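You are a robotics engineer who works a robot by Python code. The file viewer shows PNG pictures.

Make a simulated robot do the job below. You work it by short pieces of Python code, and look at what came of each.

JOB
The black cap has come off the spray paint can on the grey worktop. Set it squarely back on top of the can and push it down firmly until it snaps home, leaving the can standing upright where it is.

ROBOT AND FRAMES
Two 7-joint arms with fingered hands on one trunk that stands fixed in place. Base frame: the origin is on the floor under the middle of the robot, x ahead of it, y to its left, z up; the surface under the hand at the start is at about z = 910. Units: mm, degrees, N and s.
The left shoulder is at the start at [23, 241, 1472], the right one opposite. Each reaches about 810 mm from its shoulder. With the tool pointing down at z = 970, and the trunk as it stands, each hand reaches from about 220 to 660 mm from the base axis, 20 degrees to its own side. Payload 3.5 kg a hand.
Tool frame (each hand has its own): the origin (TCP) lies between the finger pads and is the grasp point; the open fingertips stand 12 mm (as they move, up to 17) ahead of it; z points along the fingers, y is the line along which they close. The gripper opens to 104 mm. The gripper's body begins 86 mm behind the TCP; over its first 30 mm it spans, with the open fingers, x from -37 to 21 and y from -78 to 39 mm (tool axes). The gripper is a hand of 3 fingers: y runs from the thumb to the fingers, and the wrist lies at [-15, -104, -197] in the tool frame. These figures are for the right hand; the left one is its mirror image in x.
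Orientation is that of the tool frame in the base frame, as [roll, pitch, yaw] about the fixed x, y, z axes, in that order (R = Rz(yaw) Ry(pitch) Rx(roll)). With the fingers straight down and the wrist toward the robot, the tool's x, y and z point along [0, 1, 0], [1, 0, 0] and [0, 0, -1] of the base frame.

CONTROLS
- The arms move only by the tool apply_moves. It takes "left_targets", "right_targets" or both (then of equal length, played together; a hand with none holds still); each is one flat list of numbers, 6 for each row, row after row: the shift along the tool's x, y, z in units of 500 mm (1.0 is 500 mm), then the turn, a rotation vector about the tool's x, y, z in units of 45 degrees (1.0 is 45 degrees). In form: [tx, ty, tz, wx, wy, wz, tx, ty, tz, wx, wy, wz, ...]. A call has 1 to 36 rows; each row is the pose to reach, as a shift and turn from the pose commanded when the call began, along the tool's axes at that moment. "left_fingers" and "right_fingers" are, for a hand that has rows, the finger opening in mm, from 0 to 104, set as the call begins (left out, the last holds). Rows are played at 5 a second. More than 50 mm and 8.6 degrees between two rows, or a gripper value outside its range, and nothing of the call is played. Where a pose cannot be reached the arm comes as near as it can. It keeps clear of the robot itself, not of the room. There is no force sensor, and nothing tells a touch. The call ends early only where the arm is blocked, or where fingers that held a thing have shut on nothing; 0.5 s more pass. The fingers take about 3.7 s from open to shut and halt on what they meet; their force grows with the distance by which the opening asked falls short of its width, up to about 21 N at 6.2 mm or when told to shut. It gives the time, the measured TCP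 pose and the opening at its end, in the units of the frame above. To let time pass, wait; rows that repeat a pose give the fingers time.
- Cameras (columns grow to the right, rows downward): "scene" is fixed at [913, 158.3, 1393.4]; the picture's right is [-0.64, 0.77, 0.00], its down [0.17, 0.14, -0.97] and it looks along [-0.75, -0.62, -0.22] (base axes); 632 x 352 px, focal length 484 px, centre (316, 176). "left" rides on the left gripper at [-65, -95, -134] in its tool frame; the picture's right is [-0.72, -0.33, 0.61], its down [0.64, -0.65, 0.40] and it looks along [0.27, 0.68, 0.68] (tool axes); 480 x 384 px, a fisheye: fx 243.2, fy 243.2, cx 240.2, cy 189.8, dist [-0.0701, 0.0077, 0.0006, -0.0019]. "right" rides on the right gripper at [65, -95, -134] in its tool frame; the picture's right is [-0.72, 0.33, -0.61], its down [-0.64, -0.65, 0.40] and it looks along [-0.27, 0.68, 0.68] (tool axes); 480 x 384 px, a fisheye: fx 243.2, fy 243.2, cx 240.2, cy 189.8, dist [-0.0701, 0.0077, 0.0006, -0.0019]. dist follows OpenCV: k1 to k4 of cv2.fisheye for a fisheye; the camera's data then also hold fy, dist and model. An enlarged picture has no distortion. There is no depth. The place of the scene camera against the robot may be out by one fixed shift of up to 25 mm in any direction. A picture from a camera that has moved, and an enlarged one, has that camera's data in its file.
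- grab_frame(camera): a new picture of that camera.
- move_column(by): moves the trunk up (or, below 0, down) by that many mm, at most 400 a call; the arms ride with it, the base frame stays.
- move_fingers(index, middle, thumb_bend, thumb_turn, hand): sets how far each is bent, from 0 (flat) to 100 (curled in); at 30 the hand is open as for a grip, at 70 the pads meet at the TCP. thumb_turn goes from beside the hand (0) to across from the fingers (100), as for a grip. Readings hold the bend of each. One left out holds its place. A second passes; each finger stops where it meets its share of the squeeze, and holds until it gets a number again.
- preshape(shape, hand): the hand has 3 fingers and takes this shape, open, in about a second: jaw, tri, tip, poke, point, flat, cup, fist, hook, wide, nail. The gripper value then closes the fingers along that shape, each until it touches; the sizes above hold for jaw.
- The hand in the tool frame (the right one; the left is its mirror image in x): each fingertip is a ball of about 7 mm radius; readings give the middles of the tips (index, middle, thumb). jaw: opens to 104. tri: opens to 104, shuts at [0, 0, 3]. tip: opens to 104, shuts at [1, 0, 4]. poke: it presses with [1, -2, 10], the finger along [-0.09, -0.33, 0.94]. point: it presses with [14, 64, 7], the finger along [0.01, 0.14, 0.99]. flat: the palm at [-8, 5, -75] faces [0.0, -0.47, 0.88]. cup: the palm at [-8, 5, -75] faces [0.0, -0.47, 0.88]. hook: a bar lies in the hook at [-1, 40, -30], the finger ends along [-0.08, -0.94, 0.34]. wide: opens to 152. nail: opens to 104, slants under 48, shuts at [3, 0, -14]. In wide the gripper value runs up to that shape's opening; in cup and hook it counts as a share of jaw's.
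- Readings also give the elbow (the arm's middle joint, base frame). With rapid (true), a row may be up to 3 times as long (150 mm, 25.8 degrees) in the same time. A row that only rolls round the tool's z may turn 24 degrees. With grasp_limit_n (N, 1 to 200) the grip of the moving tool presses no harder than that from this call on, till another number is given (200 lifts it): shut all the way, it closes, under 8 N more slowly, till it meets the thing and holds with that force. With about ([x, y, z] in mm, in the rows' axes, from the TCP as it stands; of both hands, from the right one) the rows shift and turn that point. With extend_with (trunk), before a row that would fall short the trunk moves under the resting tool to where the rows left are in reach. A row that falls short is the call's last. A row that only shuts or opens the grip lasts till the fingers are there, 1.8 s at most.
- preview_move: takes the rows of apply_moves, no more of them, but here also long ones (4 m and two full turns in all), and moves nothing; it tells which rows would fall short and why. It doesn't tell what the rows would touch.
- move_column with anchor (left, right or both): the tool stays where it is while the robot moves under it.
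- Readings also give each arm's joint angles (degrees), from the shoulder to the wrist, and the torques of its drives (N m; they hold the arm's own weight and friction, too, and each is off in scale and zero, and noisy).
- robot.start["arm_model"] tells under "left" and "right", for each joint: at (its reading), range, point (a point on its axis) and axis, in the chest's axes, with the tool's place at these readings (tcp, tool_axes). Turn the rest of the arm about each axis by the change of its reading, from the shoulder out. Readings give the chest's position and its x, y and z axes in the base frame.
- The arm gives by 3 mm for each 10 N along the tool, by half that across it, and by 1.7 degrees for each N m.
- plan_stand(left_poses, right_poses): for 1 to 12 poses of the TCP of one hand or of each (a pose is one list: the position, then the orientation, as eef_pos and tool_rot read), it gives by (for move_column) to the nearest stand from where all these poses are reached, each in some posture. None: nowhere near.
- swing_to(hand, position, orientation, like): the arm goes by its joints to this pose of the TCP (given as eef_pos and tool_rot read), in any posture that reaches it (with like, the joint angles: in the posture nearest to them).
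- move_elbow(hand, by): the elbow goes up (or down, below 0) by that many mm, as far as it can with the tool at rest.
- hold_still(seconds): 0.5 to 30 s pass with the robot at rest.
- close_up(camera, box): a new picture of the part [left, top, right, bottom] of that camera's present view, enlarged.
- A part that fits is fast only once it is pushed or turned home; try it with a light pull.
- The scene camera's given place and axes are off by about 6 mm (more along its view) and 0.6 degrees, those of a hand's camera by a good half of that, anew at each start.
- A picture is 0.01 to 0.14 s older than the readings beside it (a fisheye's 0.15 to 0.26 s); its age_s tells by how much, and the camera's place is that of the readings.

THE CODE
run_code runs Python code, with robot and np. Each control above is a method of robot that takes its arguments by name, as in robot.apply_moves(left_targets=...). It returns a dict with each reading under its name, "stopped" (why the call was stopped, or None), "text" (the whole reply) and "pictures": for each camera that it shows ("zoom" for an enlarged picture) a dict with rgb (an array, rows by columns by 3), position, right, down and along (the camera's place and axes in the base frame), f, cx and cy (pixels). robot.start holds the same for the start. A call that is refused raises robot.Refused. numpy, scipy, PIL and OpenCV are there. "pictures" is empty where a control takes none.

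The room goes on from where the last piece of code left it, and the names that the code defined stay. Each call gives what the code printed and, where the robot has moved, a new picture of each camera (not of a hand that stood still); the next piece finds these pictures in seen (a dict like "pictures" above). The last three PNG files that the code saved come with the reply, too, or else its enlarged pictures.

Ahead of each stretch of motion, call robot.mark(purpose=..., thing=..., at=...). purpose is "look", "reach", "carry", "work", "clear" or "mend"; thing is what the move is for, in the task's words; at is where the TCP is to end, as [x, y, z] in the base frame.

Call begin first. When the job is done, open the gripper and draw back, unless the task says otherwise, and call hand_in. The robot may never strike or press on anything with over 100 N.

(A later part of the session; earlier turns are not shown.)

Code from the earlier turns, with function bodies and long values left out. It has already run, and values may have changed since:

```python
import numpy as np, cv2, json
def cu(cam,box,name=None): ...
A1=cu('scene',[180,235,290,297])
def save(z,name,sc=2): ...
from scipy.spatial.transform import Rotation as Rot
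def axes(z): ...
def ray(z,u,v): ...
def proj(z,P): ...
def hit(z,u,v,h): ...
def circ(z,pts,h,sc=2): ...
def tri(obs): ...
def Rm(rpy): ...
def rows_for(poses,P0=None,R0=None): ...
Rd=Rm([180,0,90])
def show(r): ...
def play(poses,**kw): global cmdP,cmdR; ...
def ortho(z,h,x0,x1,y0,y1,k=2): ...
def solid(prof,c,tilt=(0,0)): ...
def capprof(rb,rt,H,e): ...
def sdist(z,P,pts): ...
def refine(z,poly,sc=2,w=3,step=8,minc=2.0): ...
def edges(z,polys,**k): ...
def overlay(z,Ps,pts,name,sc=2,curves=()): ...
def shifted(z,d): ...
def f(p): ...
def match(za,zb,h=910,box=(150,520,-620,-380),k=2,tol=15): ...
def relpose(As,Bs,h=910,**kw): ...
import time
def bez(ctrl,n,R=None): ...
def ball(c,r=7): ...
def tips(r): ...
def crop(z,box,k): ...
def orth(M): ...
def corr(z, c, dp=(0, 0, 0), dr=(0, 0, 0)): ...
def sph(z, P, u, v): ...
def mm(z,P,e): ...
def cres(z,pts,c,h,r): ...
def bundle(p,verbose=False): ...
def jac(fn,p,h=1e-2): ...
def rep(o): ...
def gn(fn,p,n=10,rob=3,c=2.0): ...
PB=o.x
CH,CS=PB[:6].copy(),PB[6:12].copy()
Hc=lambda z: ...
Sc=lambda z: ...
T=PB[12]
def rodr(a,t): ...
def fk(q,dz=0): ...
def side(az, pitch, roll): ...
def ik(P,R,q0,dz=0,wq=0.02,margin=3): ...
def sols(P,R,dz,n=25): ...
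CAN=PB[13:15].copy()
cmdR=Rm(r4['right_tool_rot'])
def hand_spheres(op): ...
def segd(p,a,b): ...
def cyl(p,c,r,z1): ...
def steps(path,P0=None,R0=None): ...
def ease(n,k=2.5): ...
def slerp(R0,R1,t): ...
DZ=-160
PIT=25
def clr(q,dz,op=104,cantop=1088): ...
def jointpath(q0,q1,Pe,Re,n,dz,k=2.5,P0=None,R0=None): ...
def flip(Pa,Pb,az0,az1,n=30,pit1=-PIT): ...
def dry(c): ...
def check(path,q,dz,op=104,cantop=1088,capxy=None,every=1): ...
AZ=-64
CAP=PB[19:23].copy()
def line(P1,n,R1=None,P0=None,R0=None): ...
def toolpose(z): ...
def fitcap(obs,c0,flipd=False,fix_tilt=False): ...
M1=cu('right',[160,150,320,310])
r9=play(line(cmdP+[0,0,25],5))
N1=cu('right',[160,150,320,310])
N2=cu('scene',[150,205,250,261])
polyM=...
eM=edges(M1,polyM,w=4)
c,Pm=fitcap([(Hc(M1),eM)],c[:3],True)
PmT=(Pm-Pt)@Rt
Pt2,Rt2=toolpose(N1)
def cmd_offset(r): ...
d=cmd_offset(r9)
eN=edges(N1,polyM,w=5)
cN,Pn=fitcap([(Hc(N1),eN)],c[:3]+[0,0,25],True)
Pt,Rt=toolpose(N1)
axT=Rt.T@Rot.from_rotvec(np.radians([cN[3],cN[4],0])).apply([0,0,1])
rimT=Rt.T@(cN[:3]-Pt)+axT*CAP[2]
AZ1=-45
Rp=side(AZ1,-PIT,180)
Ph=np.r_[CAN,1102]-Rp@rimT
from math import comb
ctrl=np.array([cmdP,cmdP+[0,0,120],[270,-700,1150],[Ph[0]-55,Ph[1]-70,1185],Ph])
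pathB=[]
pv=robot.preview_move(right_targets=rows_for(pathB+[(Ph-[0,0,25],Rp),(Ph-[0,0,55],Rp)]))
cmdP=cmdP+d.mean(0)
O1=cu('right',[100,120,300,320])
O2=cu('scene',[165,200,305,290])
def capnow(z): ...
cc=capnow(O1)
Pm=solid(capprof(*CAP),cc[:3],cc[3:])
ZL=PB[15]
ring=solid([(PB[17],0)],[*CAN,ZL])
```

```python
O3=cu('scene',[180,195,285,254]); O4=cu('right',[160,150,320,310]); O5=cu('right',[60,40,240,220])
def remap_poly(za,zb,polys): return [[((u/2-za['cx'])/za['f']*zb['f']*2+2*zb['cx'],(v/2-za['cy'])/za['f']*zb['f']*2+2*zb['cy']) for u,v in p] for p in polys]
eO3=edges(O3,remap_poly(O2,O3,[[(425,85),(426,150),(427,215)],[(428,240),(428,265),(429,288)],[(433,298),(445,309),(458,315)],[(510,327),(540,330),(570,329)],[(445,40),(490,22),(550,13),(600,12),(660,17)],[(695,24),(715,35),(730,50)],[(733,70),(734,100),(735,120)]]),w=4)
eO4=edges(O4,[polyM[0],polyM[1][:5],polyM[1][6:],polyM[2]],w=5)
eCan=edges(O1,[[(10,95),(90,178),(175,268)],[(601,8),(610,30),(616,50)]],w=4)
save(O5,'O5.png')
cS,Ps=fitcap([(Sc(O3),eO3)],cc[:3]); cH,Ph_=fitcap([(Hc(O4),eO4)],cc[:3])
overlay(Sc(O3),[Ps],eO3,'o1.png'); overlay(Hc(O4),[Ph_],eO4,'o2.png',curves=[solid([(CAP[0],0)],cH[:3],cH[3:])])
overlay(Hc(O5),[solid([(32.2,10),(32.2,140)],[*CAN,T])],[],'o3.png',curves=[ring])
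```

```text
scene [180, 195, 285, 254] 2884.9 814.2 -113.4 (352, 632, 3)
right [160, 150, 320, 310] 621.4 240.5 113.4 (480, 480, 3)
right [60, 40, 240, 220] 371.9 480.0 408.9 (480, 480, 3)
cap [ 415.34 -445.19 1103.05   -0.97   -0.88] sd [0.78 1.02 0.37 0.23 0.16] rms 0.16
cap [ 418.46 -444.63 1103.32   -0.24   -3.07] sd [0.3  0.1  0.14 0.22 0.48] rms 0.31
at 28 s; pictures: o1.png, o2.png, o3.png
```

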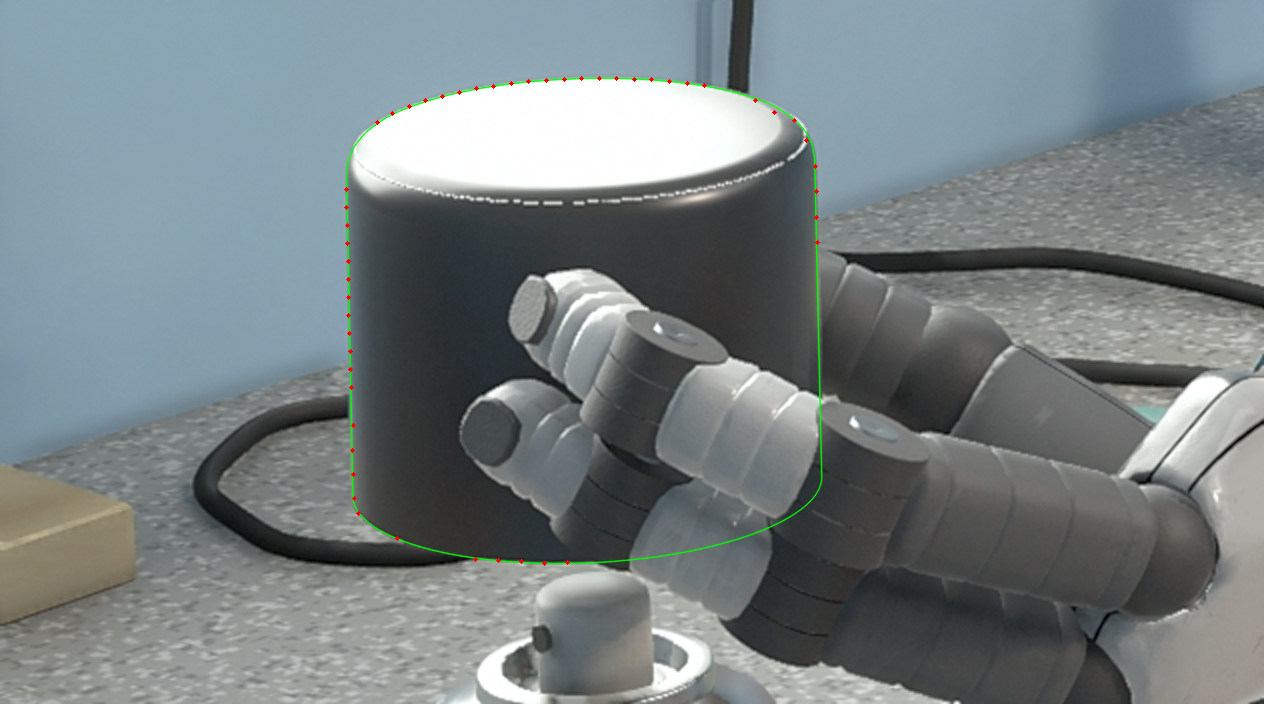

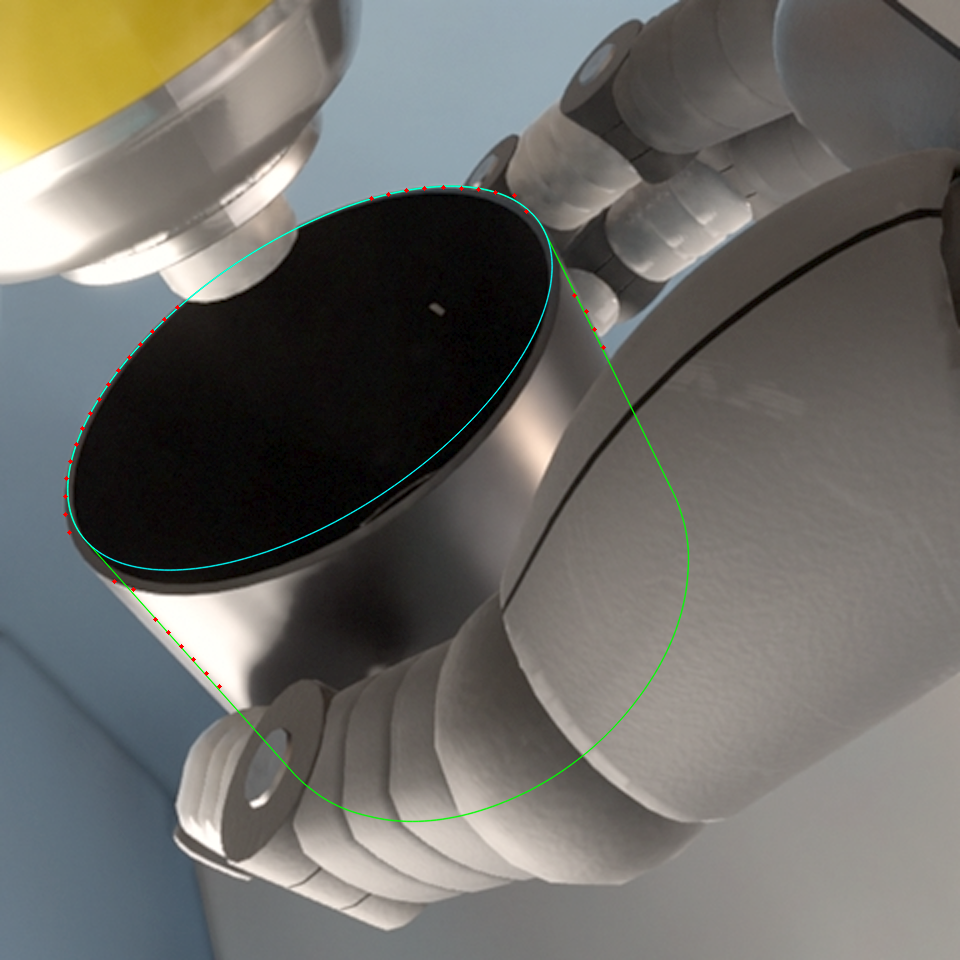

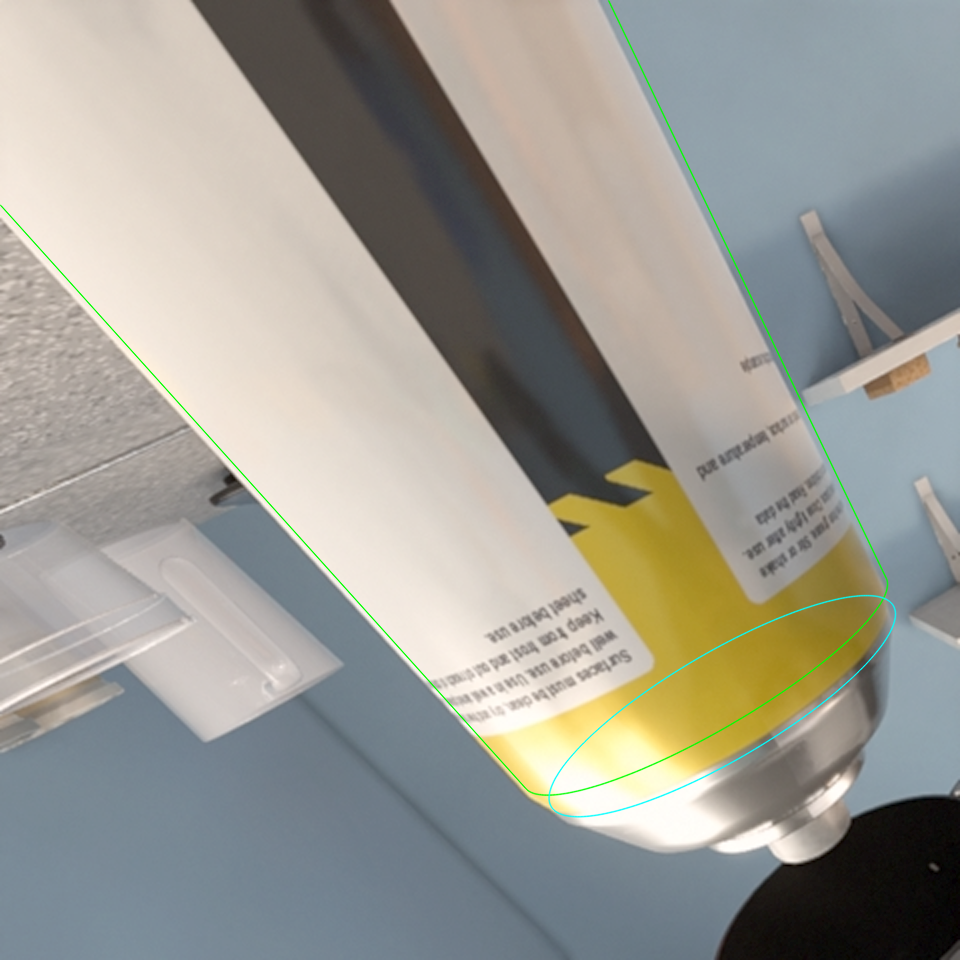

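```python
rimN=np.array([(110,578),(150,593),(190,596),(260,583),(330,554),(400,511),(470,453),(520,389),(550,326),(559,275),(550,228)])/2
eFar=edges(N1,[polyM[1]],w=4)
eSide=np.array([(226,701),(170,641),(120,588),(582,305),(603,349)])/2
eCan=edges(O5,[[(10,229),(250,497),(510,785)],[(606,8),(700,205),(790,392)]],w=2.5,step=20,minc=.5)
eCanS=edges(A1,[[(358,390),(365,540),(373,690)],[(795,350),(800,480),(808,690)]],w=3,step=20)
def fj(q):
    d=q[5:8]; z4=corr(O4,CH,d); z5=corr(O5,CH,d); P=solid(capprof(*CAP),q[:3],q[3:5]); Rr=solid([(CAP[0],0)],q[:3],q[3:5]); Cn=solid([(q[8],5),(q[8],142)],[*CAN,T])
    CnS=Cn+q[9]*A1['right']
    return np.r_[mm(z4,Rr,rimN)/.25,mm(z4,Rr,eFar)/.4,mm(z4,P,eSide)/.4,mm(Sc(O3),P+q[9]*A1['right'],eO3)/.2,mm(z5,Cn,eCan)/.3,mm(Sc(A1),CnS,eCanS)/.2,d/1.5]
o=gn(fj,np.r_[cc,0,0,0,32.2,0]); print(o.x.round(2),np.sqrt(np.diag(np.linalg.inv(o.jac.T@o.jac))).round(2),np.sqrt((o.fun**2).mean()))
cj=o.x; print('rim minus can',cj[:2]-CAN)
overlay(corr(O4,CH,cj[5:8]),[solid(capprof(*CAP),cj[:3],cj[3:5])],np.vstack([rimN,eSide]),'o1.png',curves=[solid([(CAP[0],0)],cj[:3],cj[3:5])])
overlay(corr(O5,CH,cj[5:8]),[solid([(cj[8],5),(cj[8],142)],[*CAN,T])],eCan,'o2.png',curves=[ring])
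```

```text
[ 415.84 -444.22 1103.35   -0.89   -0.88   -0.04    0.84    0.31   32.1    -0.18] [0.11 0.1  0.06 0.13 0.11 0.23 0.07 0.16 0.05 0.05] 0.6970209378001647
rim minus can [-0.21474148  0.01171581]
at 28 s; pictures: o1.png, o2.png
```

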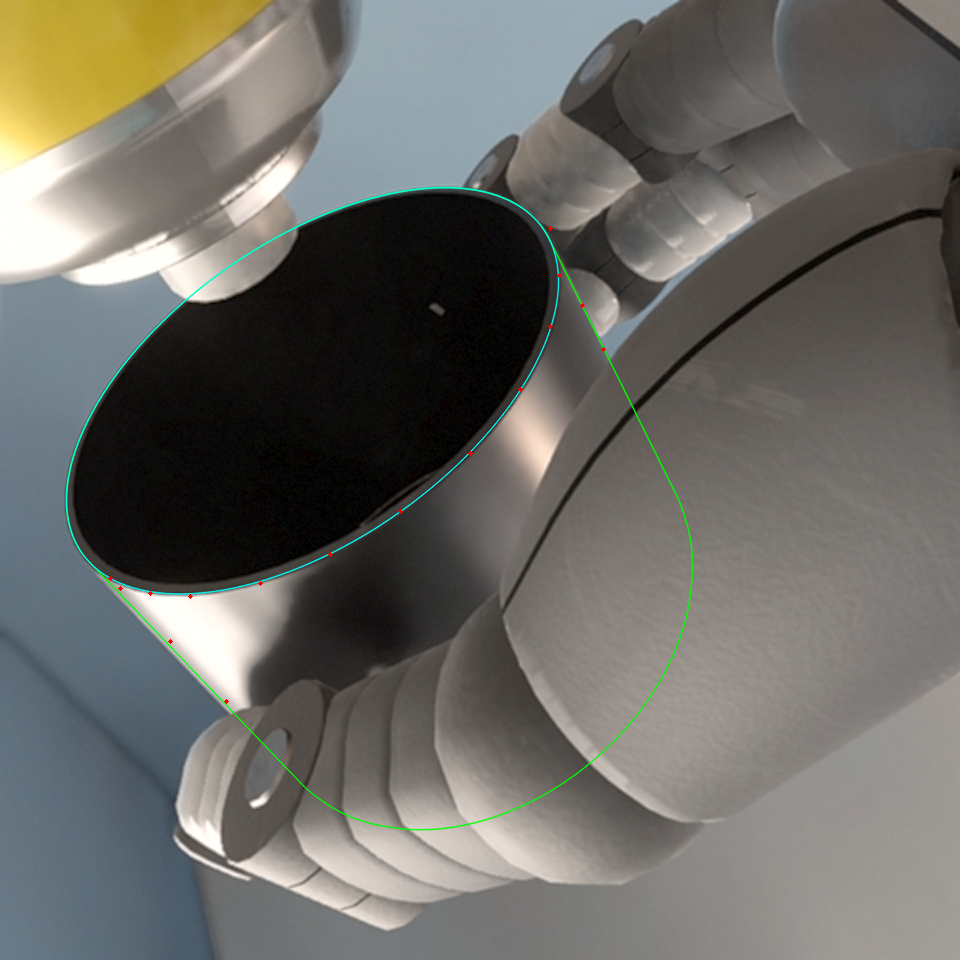

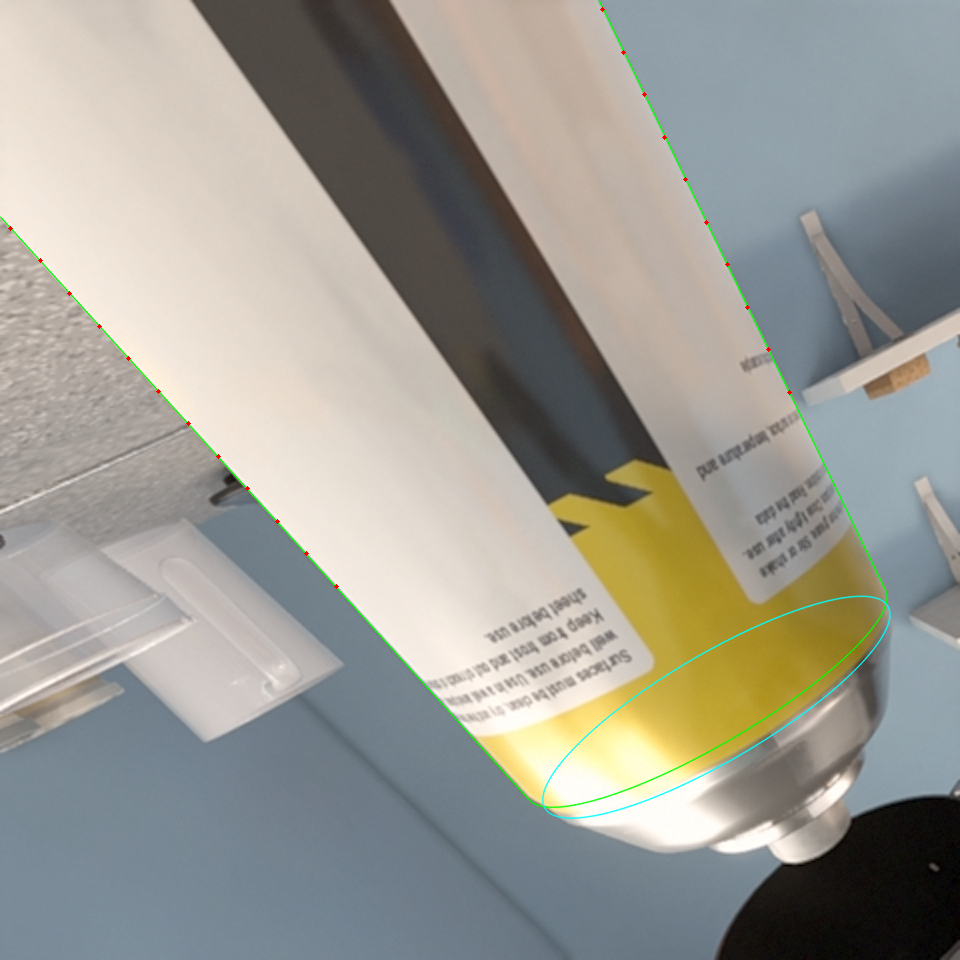

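```python
dR=Rot.from_rotvec(np.radians([-cj[3],-cj[4],0])).as_matrix(); Rp=dR@cmdR; offP=dR@(cmdP-cj[:3])
Pt,Rt=toolpose(O4); rimT=Rt.T@(cj[:3]-cj[5:8]-Pt); axT=-Rt.T@dR.T@[0,0,1]
tgt=np.r_[CAN,1062]+offP
robot.mark(purpose='carry',thing='black cap',at=[float(x) for x in (tgt-[0,0,5]).round(0)])
r11=play(line(tgt,8,Rp))
time.sleep(0.5)
def look():
    global Q1,Q2,Q5
    Q1=cu('right',[140,140,320,320]); Q2=cu('scene',[180,228,285,287]); Q5=cu('right',[80,70,260,250])
    cc=capnow(Q1); print(cc.round(1)); Pm=solid(capprof(*CAP),cc[:3],cc[3:])
    overlay(Hc(Q1),[Pm],[],'o1.png',curves=[solid([(CAP[0],0)],cc[:3],cc[3:])]); overlay(Sc(Q2),[Pm],[],'o2.png',curves=[ring]); save(Q2,'Q2.png')
look()
```

```text
cmd [ 418.56659739 -440.99588887 1085.03986164]
stopped None
time 30.0
right_eef_pos [418.0, -441.7, 1086.2]
right_tool_rot [0.7, 65.8, -44.6]
right_opening 61.9
right_bend [49.0, 49.0, 44.0, 99.0]
right_fingertips [[6.3, 34.3, 4.5], [-10.9, 35.6, 4.1], [0.1, -42.0, 3.0]]
right_joint angles [51.2, 75.5, -110.2, 113.2, -76.3, -88.8, 36.3]
right_joint torques [5.18, 5.42, 3.63, 2.12, -0.55, -0.7, -0.03]
right_elbow [107.6, -526.6, 1235.2]
chest position [20.6, -0.3, 1312.4]
right [140, 140, 320, 320] 530.0 271.1 123.0 (480, 480, 3)
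scene [180, 228, 285, 287] 2884.9 814.2 -310.2 (352, 632, 3)
right [80, 70, 260, 250] 466.2 437.4 330.3 (480, 480, 3)
[ 415.5 -445.4 1062.1   -0.    -0.4]
at 30 s; pictures: scene, right, o1.png, o2.png, Q2.png
```

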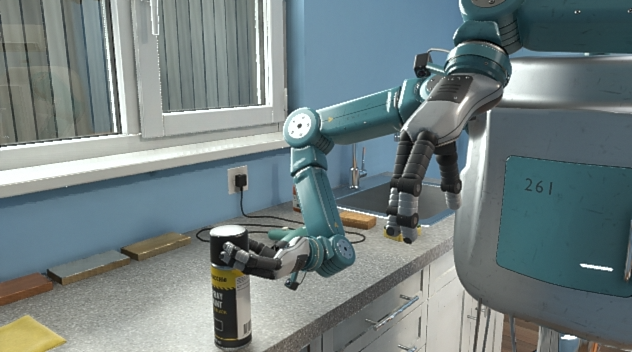

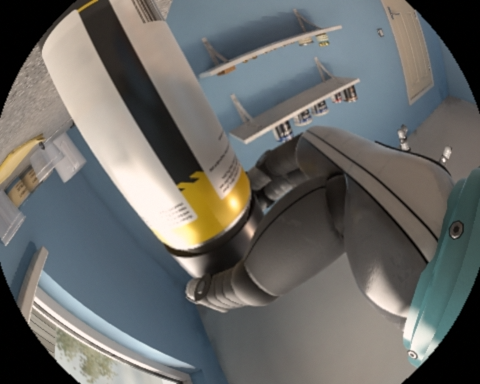

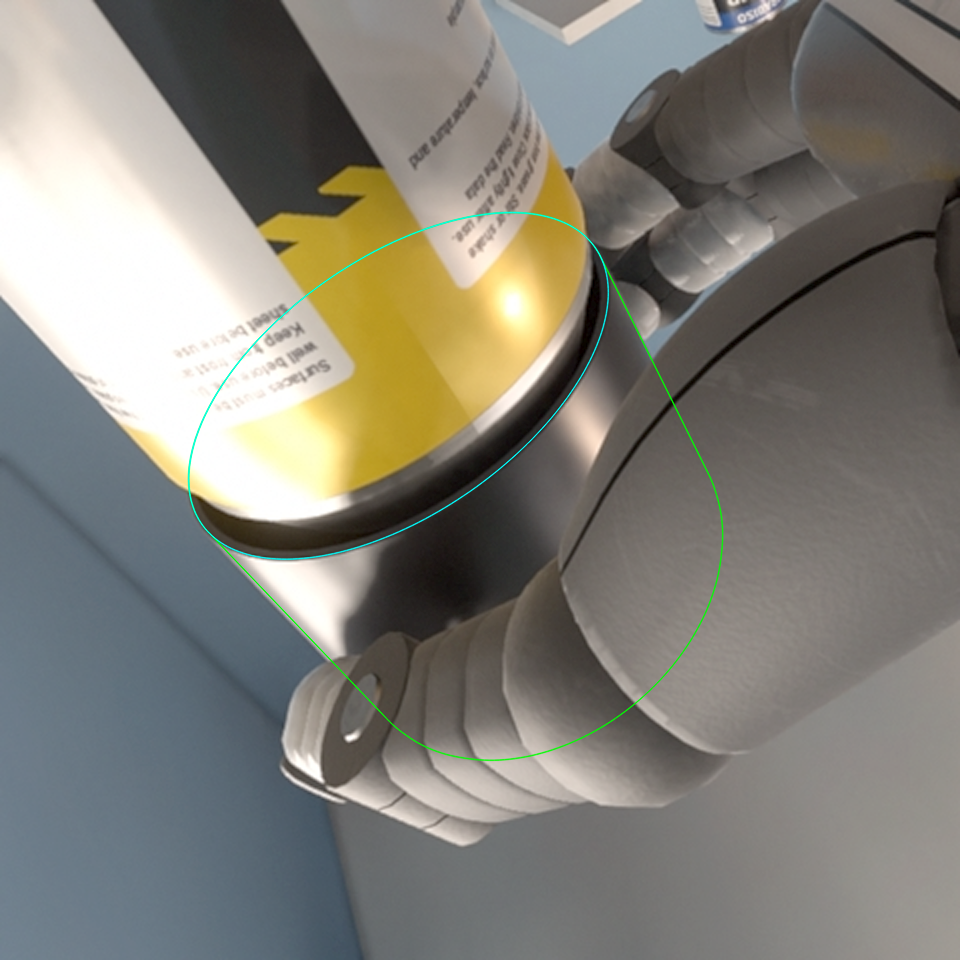

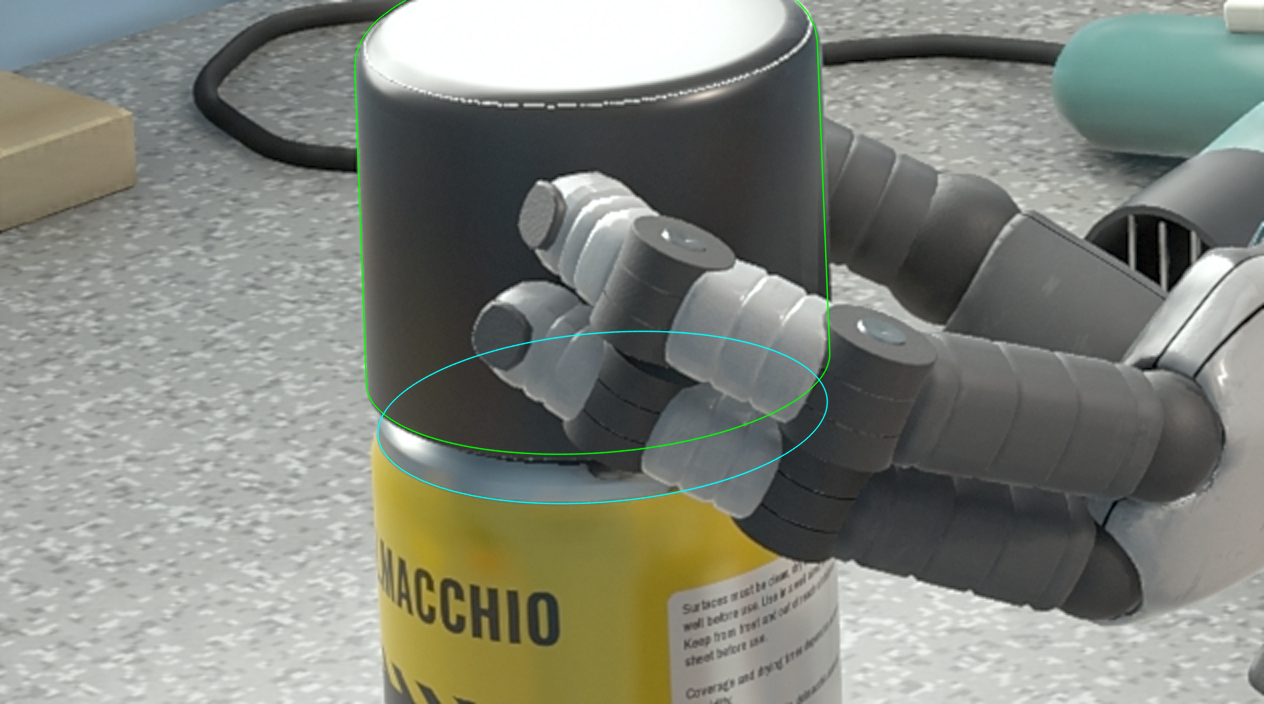

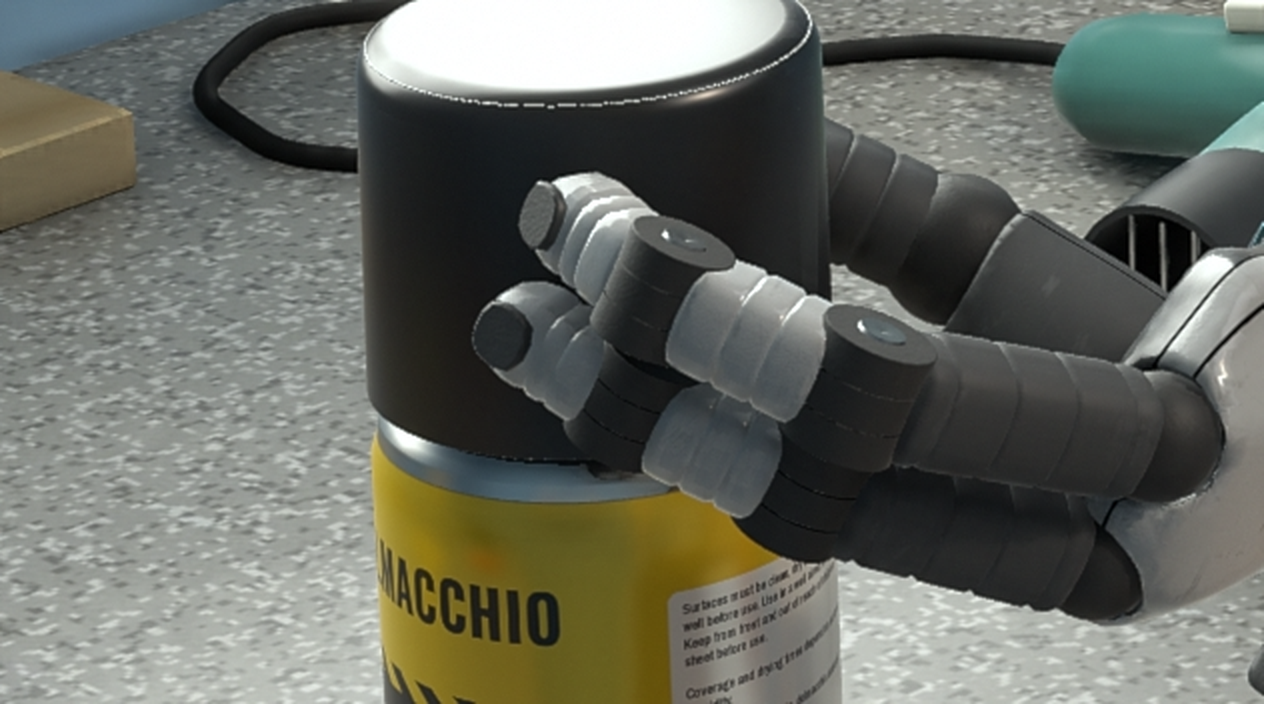

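```python
r12=play(line(cmdP+[0,0,-5.5],4))
time.sleep(0.5)
look()
```

```text
cmd [ 418.56659739 -440.99588887 1079.53986164]
stopped None
time 31.1
right_eef_pos [420.2, -441.4, 1081.3]
right_tool_rot [0.5, 65.9, -44.6]
right_opening 61.9
right_bend [49.0, 49.0, 44.0, 100.0]
right_fingertips [[6.3, 34.3, 4.5], [-10.9, 35.6, 4.1], [-0.8, -41.7, 3.5]]
right_joint angles [50.8, 74.7, -110.1, 111.9, -76.4, -89.3, 36.8]
right_joint torques [3.55, 4.91, 2.7, 1.57, -0.05, -0.13, 0.14]
right_elbow [114.0, -522.8, 1234.1]
chest position [20.3, -0.1, 1312.4]
right [140, 140, 320, 320] 530.0 271.1 123.0 (480, 480, 3)
scene [180, 228, 285, 287] 2884.9 814.2 -310.2 (352, 632, 3)
right [80, 70, 260, 250] 466.2 437.4 330.3 (480, 480, 3)
[ 418.1 -445.5 1058.1   -0.1   -0.5]
at 31 s; pictures: scene, right, o1.png, o2.png, Q2.png
```

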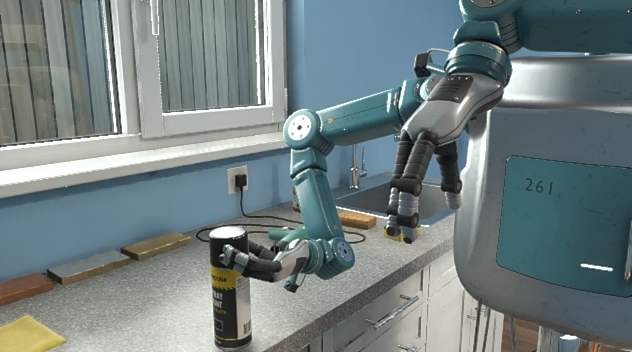

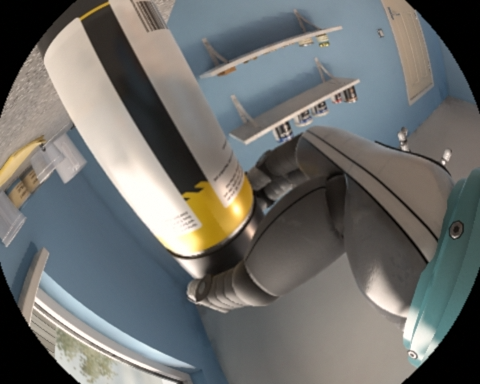

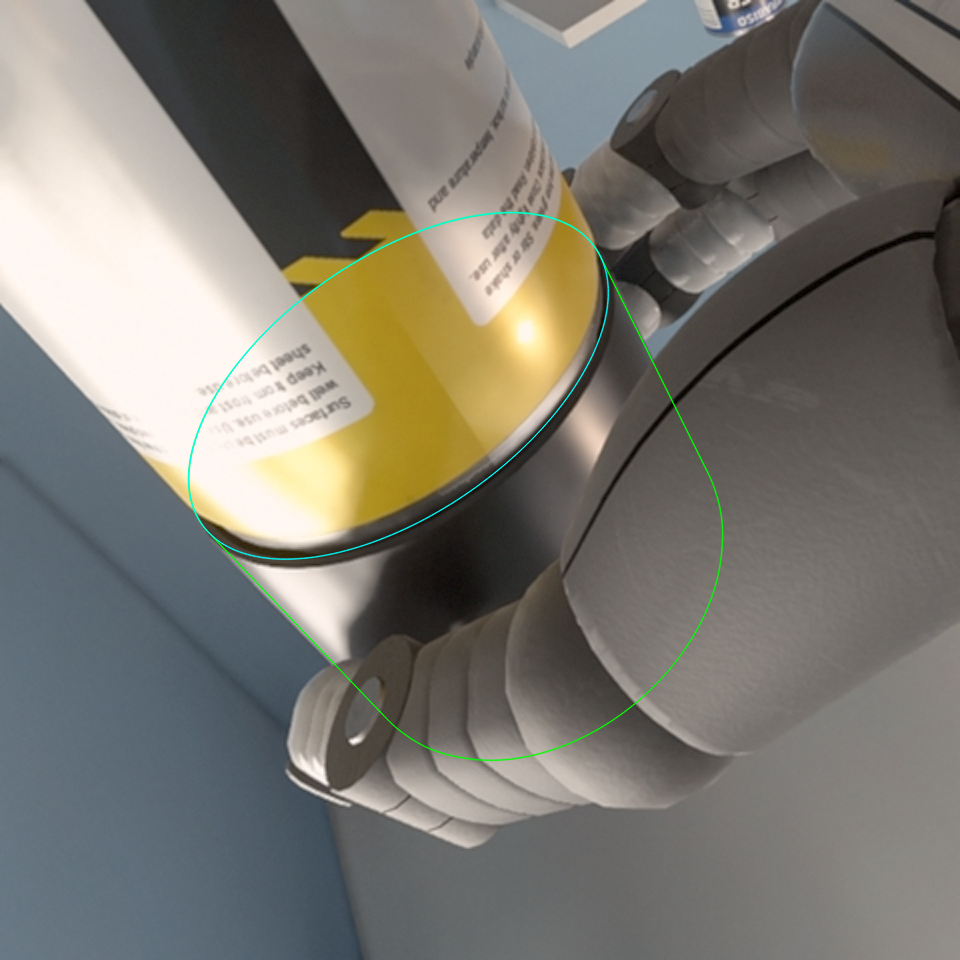

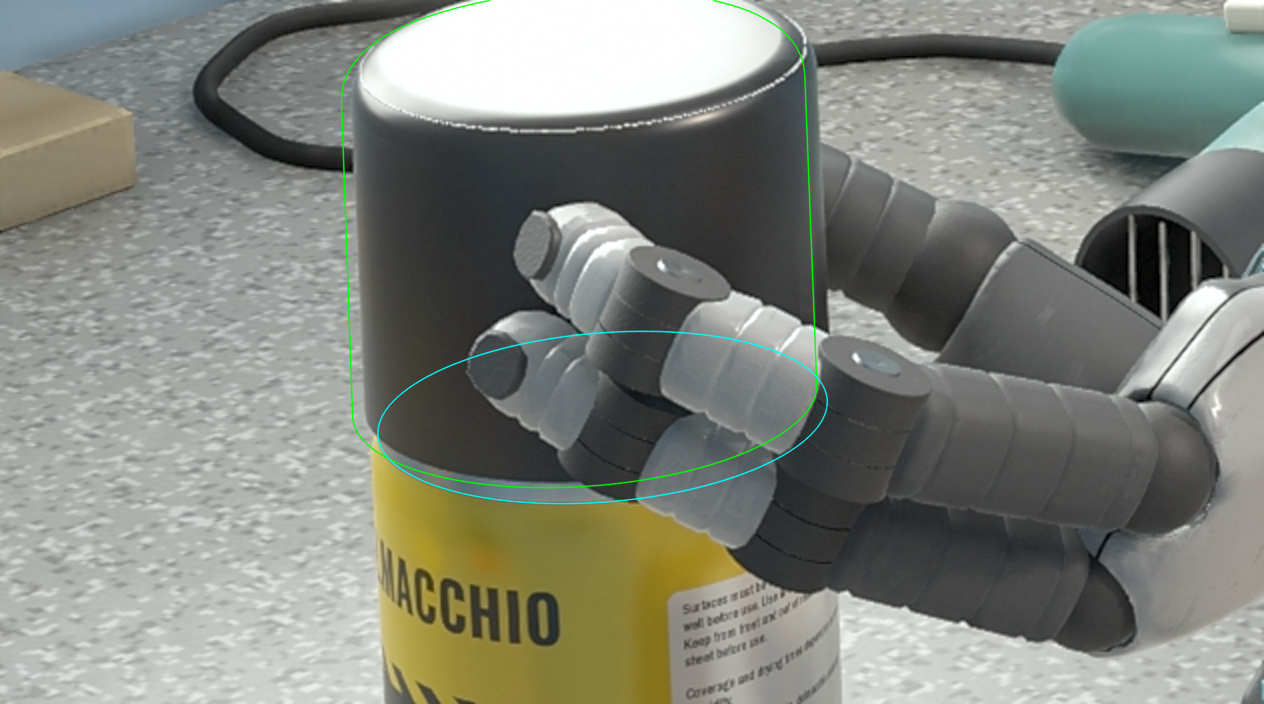

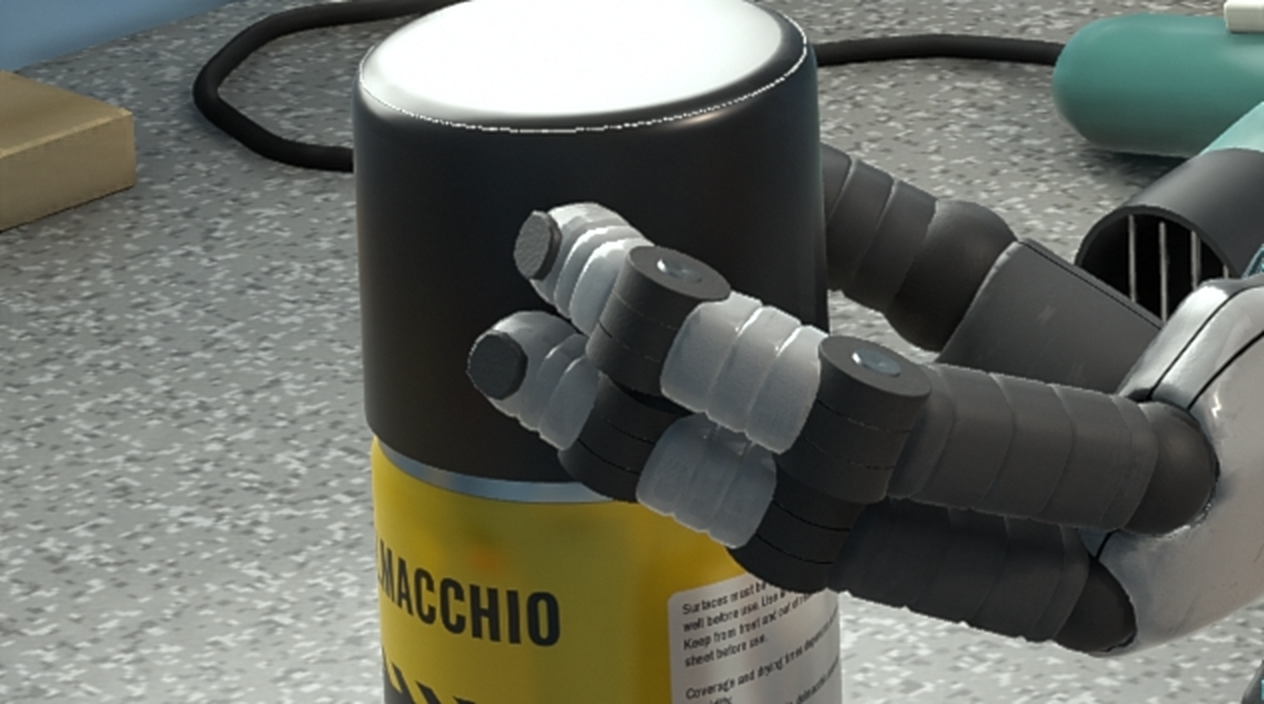

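```python
robot.mark(purpose='clear',thing='black cap',at=[417,-442,1135])
r13=play([(cmdP,cmdR)],right_fingers=84)
time.sleep(0.3)
R1=cu('right',[140,140,320,320]); R2=cu('scene',[180,222,285,281]); save(R1,'R1.png'); save(R2,'R2.png')
Pm_=np.array([417,-442.5,1138.]); Rm_=side(AZ1,12,180)
pathC=[(cmdP+(Pm_-cmdP)*t,slerp(cmdR,Rm_,t)) for t in (.12,.34,.56,.78,1)]
Ptop=np.r_[CAN+[0.3,1.3],1130]
pathD=[(Pm_+(Ptop-Pm_)*t+[0,0,8*np.sin(np.pi*t)],slerp(Rm_,Rd,t)) for t in ease(13,2)]
print(steps(pathC+pathD)); check(pathC,np.array(r13['right_joint angles']),DZ,op=84,cantop=1110); check(pathD,np.array(r13['right_joint angles']),DZ,op=40,cantop=1110,every=2)
print(robot.preview_move(right_targets=rows_for(pathC+pathD+[(Ptop-[0,0,45],Rd)]))['text'])
```

```text
cmd [ 418.56659739 -440.99588887 1079.53986164]
stopped None
time 32.3
right_eef_pos [419.5, -440.5, 1080.0]
right_tool_rot [0.2, 66.1, -44.9]
right_opening 84.4
right_bend [38.0, 38.0, 37.0, 98.0]
right_fingertips [[5.9, 49.5, 4.1], [-10.5, 49.2, 3.6], [0.0, -50.2, 3.5]]
right_joint angles [50.6, 74.6, -110.2, 111.9, -76.4, -89.3, 36.8]
right_joint torques [5.98, 6.22, 3.67, 2.19, -0.52, -0.7, -0.02]
right_elbow [112.9, -523.5, 1233.0]
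chest position [20.6, -0.3, 1312.4]
right [140, 140, 320, 320] 530.0 271.1 123.0 (480, 480, 3)
scene [180, 222, 285, 281] 2884.9 814.2 -274.4 (352, 632, 3)
(np.float64(12.870102204380585), np.float64(7.864991719648251))
0 [ 418. -441. 1087.] [  52.   76. -110.  115.  -72.  -84.   37.] e0.0 elb [  94. -527. 1244.] tab/can/dry [ 39.   3. 150.]
1 [ 418. -442. 1099.] [  55.   82. -108.  123.  -65.  -76.   37.] e0.0 elb [  75. -535. 1265.] tab/can/dry [ 68.   4. 160.]
2 [ 418. -442. 1112.] [  58.   88. -105.  130.  -56.  -68.   36.] e0.0 elb [  54. -540. 1284.] tab/can/dry [ 99.   4. 172.]
3 [ 417. -442. 1125.] [  61.   93. -101.  135.  -44.  -60.   34.] e0.0 elb [  33. -543. 1301.] tab/can/dry [131.  11. 188.]
4 [ 417. -442. 1138.] [ 63.  97. -95. 136. -33. -50.  33.] e8.8 elb [  15. -543. 1314.] tab/can/dry [164.  20. 207.]
0 [ 417. -443. 1139.] [ 59.  97. -90. 136. -28. -49.  33.] e11.7 elb [  16. -543. 1317.] tab/can/dry [171.  14. 216.]
2 [ 417. -443. 1141.] [ 53.  98. -74. 136.  -2. -48.  29.] e15.9 elb [  20. -542. 1326.] tab/can/dry [201.  18. 252.]
4 [ 417. -443. 1142.] [ 49.  97. -61. 136.  20. -53.  28.] e7.2 elb [  26. -542. 1330.] tab/can/dry [217.  18. 287.]
6 [ 417. -443. 1142.] [ 52.  96. -57. 134.  35. -56.  29.] e0.0 elb [  29. -542. 1328.] tab/can/dry [216.  16. 291.]
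8 [ 417. -443. 1139.] [ 54.  94. -55. 128.  52. -57.  28.] e0.0 elb [  34. -542. 1325.] tab/can/dry [213.  14. 288.]
10 [ 416. -443. 1134.] [ 55.  93. -53. 121.  66. -57.  28.] e0.0 elb [  41. -542. 1322.] tab/can/dry [210.  10. 284.]
12 [ 416. -443. 1130.] [ 56.  92. -53. 115.  76. -58.  28.] e0.0 elb [  45. -542. 1319.] tab/can/dry [207.   8. 282.]
every row is in reach
right fingertips at the last pose, as now bent (base frame): [[465.0, -437.0, 1082.0], [465.0, -454.0, 1082.0], [366.0, -443.0, 1083.0]]
at 32 s; pictures: scene, right, R1.png, R2.png
```

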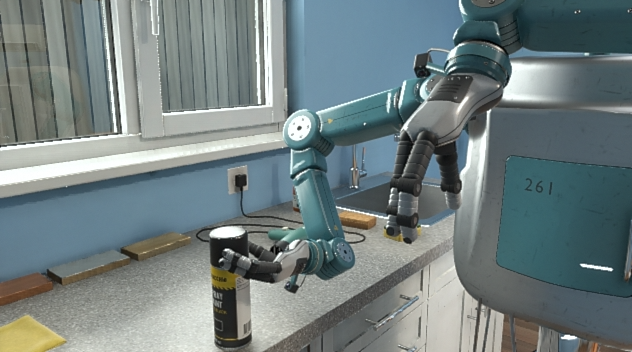

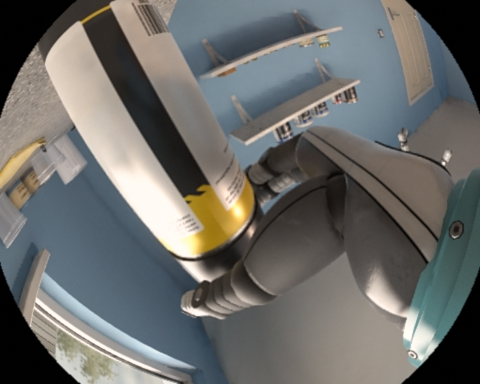

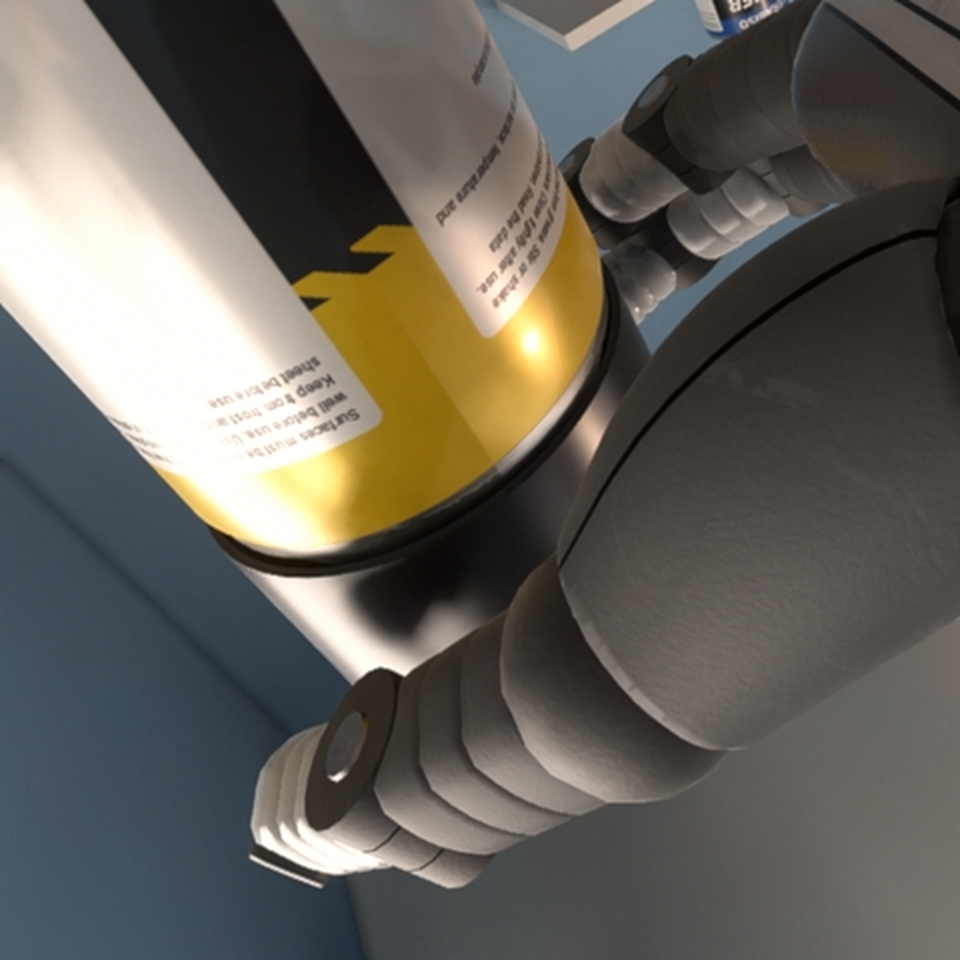

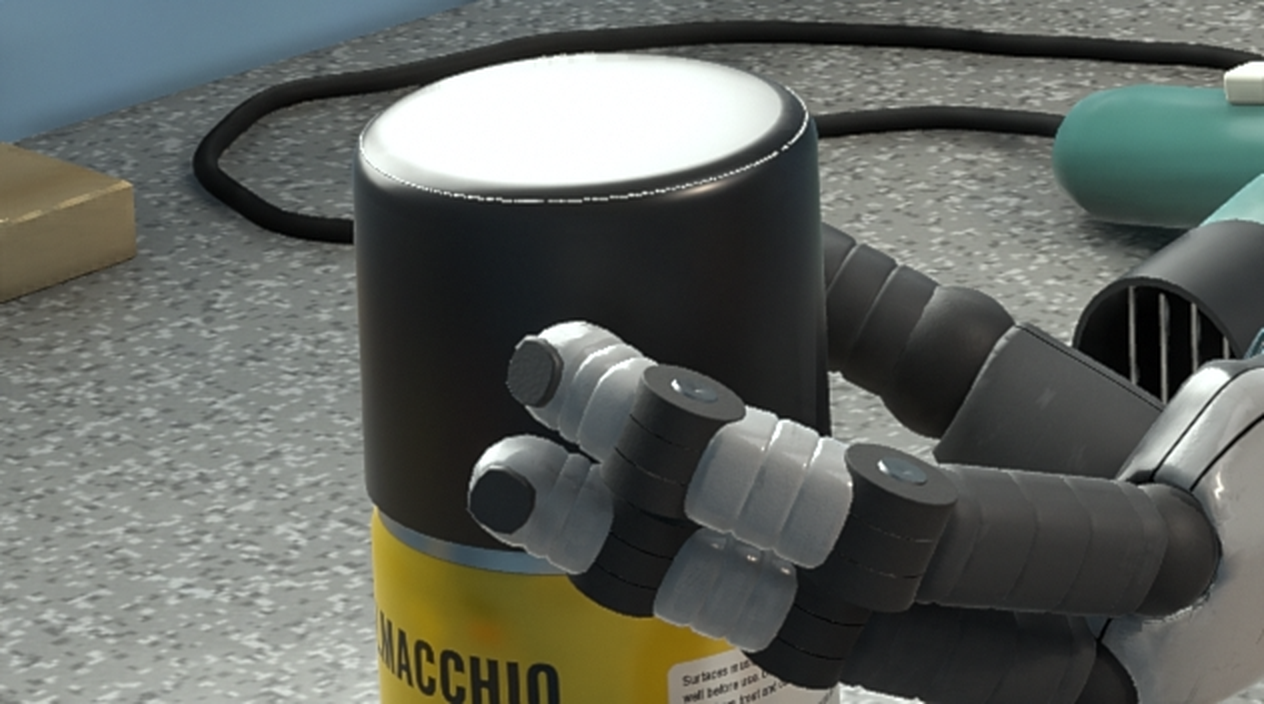

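```python
r14=play(pathC)
if r14['stopped'] is None:
    robot.mark(purpose='reach',thing='black cap',at=[416,-443,1121])
    r15=play(pathD,right_fingers=0,grasp_limit_n=200)
    time.sleep(0.5)
    S1=cu('scene',[180,215,300,282]); S2=cu('right',[150,170,300,320]); save(S1,'S1.png'); save(S2,'S2.png')
    print(robot.preview_move(right_targets=[0]*6)['text'])
```

```text
cmd [ 417.  -442.5 1138. ]
stopped None
time 33.8
right_eef_pos [416.2, -443.3, 1139.0]
right_tool_rot [-179.9, 78.1, 134.9]
right_opening 84.4
right_bend [37.0, 38.0, 38.0, 98.0]
right_fingertips [[5.9, 49.5, 4.1], [-10.5, 49.2, 3.6], [0.0, -50.2, 3.5]]
right_joint angles [68.5, 100.3, -99.2, 141.0, -31.1, -52.7, 30.2]
right_joint torques [3.51, 3.57, 4.61, 1.66, -0.65, -0.39, 0.07]
right_elbow [16.0, -541.7, 1317.5]
chest position [20.4, -0.4, 1312.4]
cmd [ 416.3557095  -442.92999519 1130.        ]
stopped None
time 36.8
right_eef_pos [415.8, -442.3, 1131.0]
right_tool_rot [179.9, 0.0, 90.3]
right_opening 0.0
right_bend [69.0, 70.0, 68.0, 100.0]
right_fingertips [[6.6, 5.1, 4.9], [-11.2, 5.4, 4.7], [-0.2, -12.3, 3.1]]
right_joint angles [79.0, 94.8, -73.3, 118.3, 75.8, -57.8, 27.9]
right_joint torques [4.82, 3.11, 5.92, 0.36, -0.22, 0.59, 0.08]
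right_elbow [43.9, -542.3, 1318.7]
chest position [20.5, -0.3, 1312.4]
scene [180, 215, 300, 282] 2540.5 715.3 -204.9 (352, 632, 3)
right [150, 170, 300, 320] 648.0 293.0 56.2 (480, 480, 3)
every row is in reach
right fingertips at the last pose, as now bent (base frame): [[421.0, -437.0, 1125.0], [421.0, -454.0, 1126.0], [404.0, -443.0, 1127.0]]
at 37 s; pictures: scene, right, S1.png, S2.png
```

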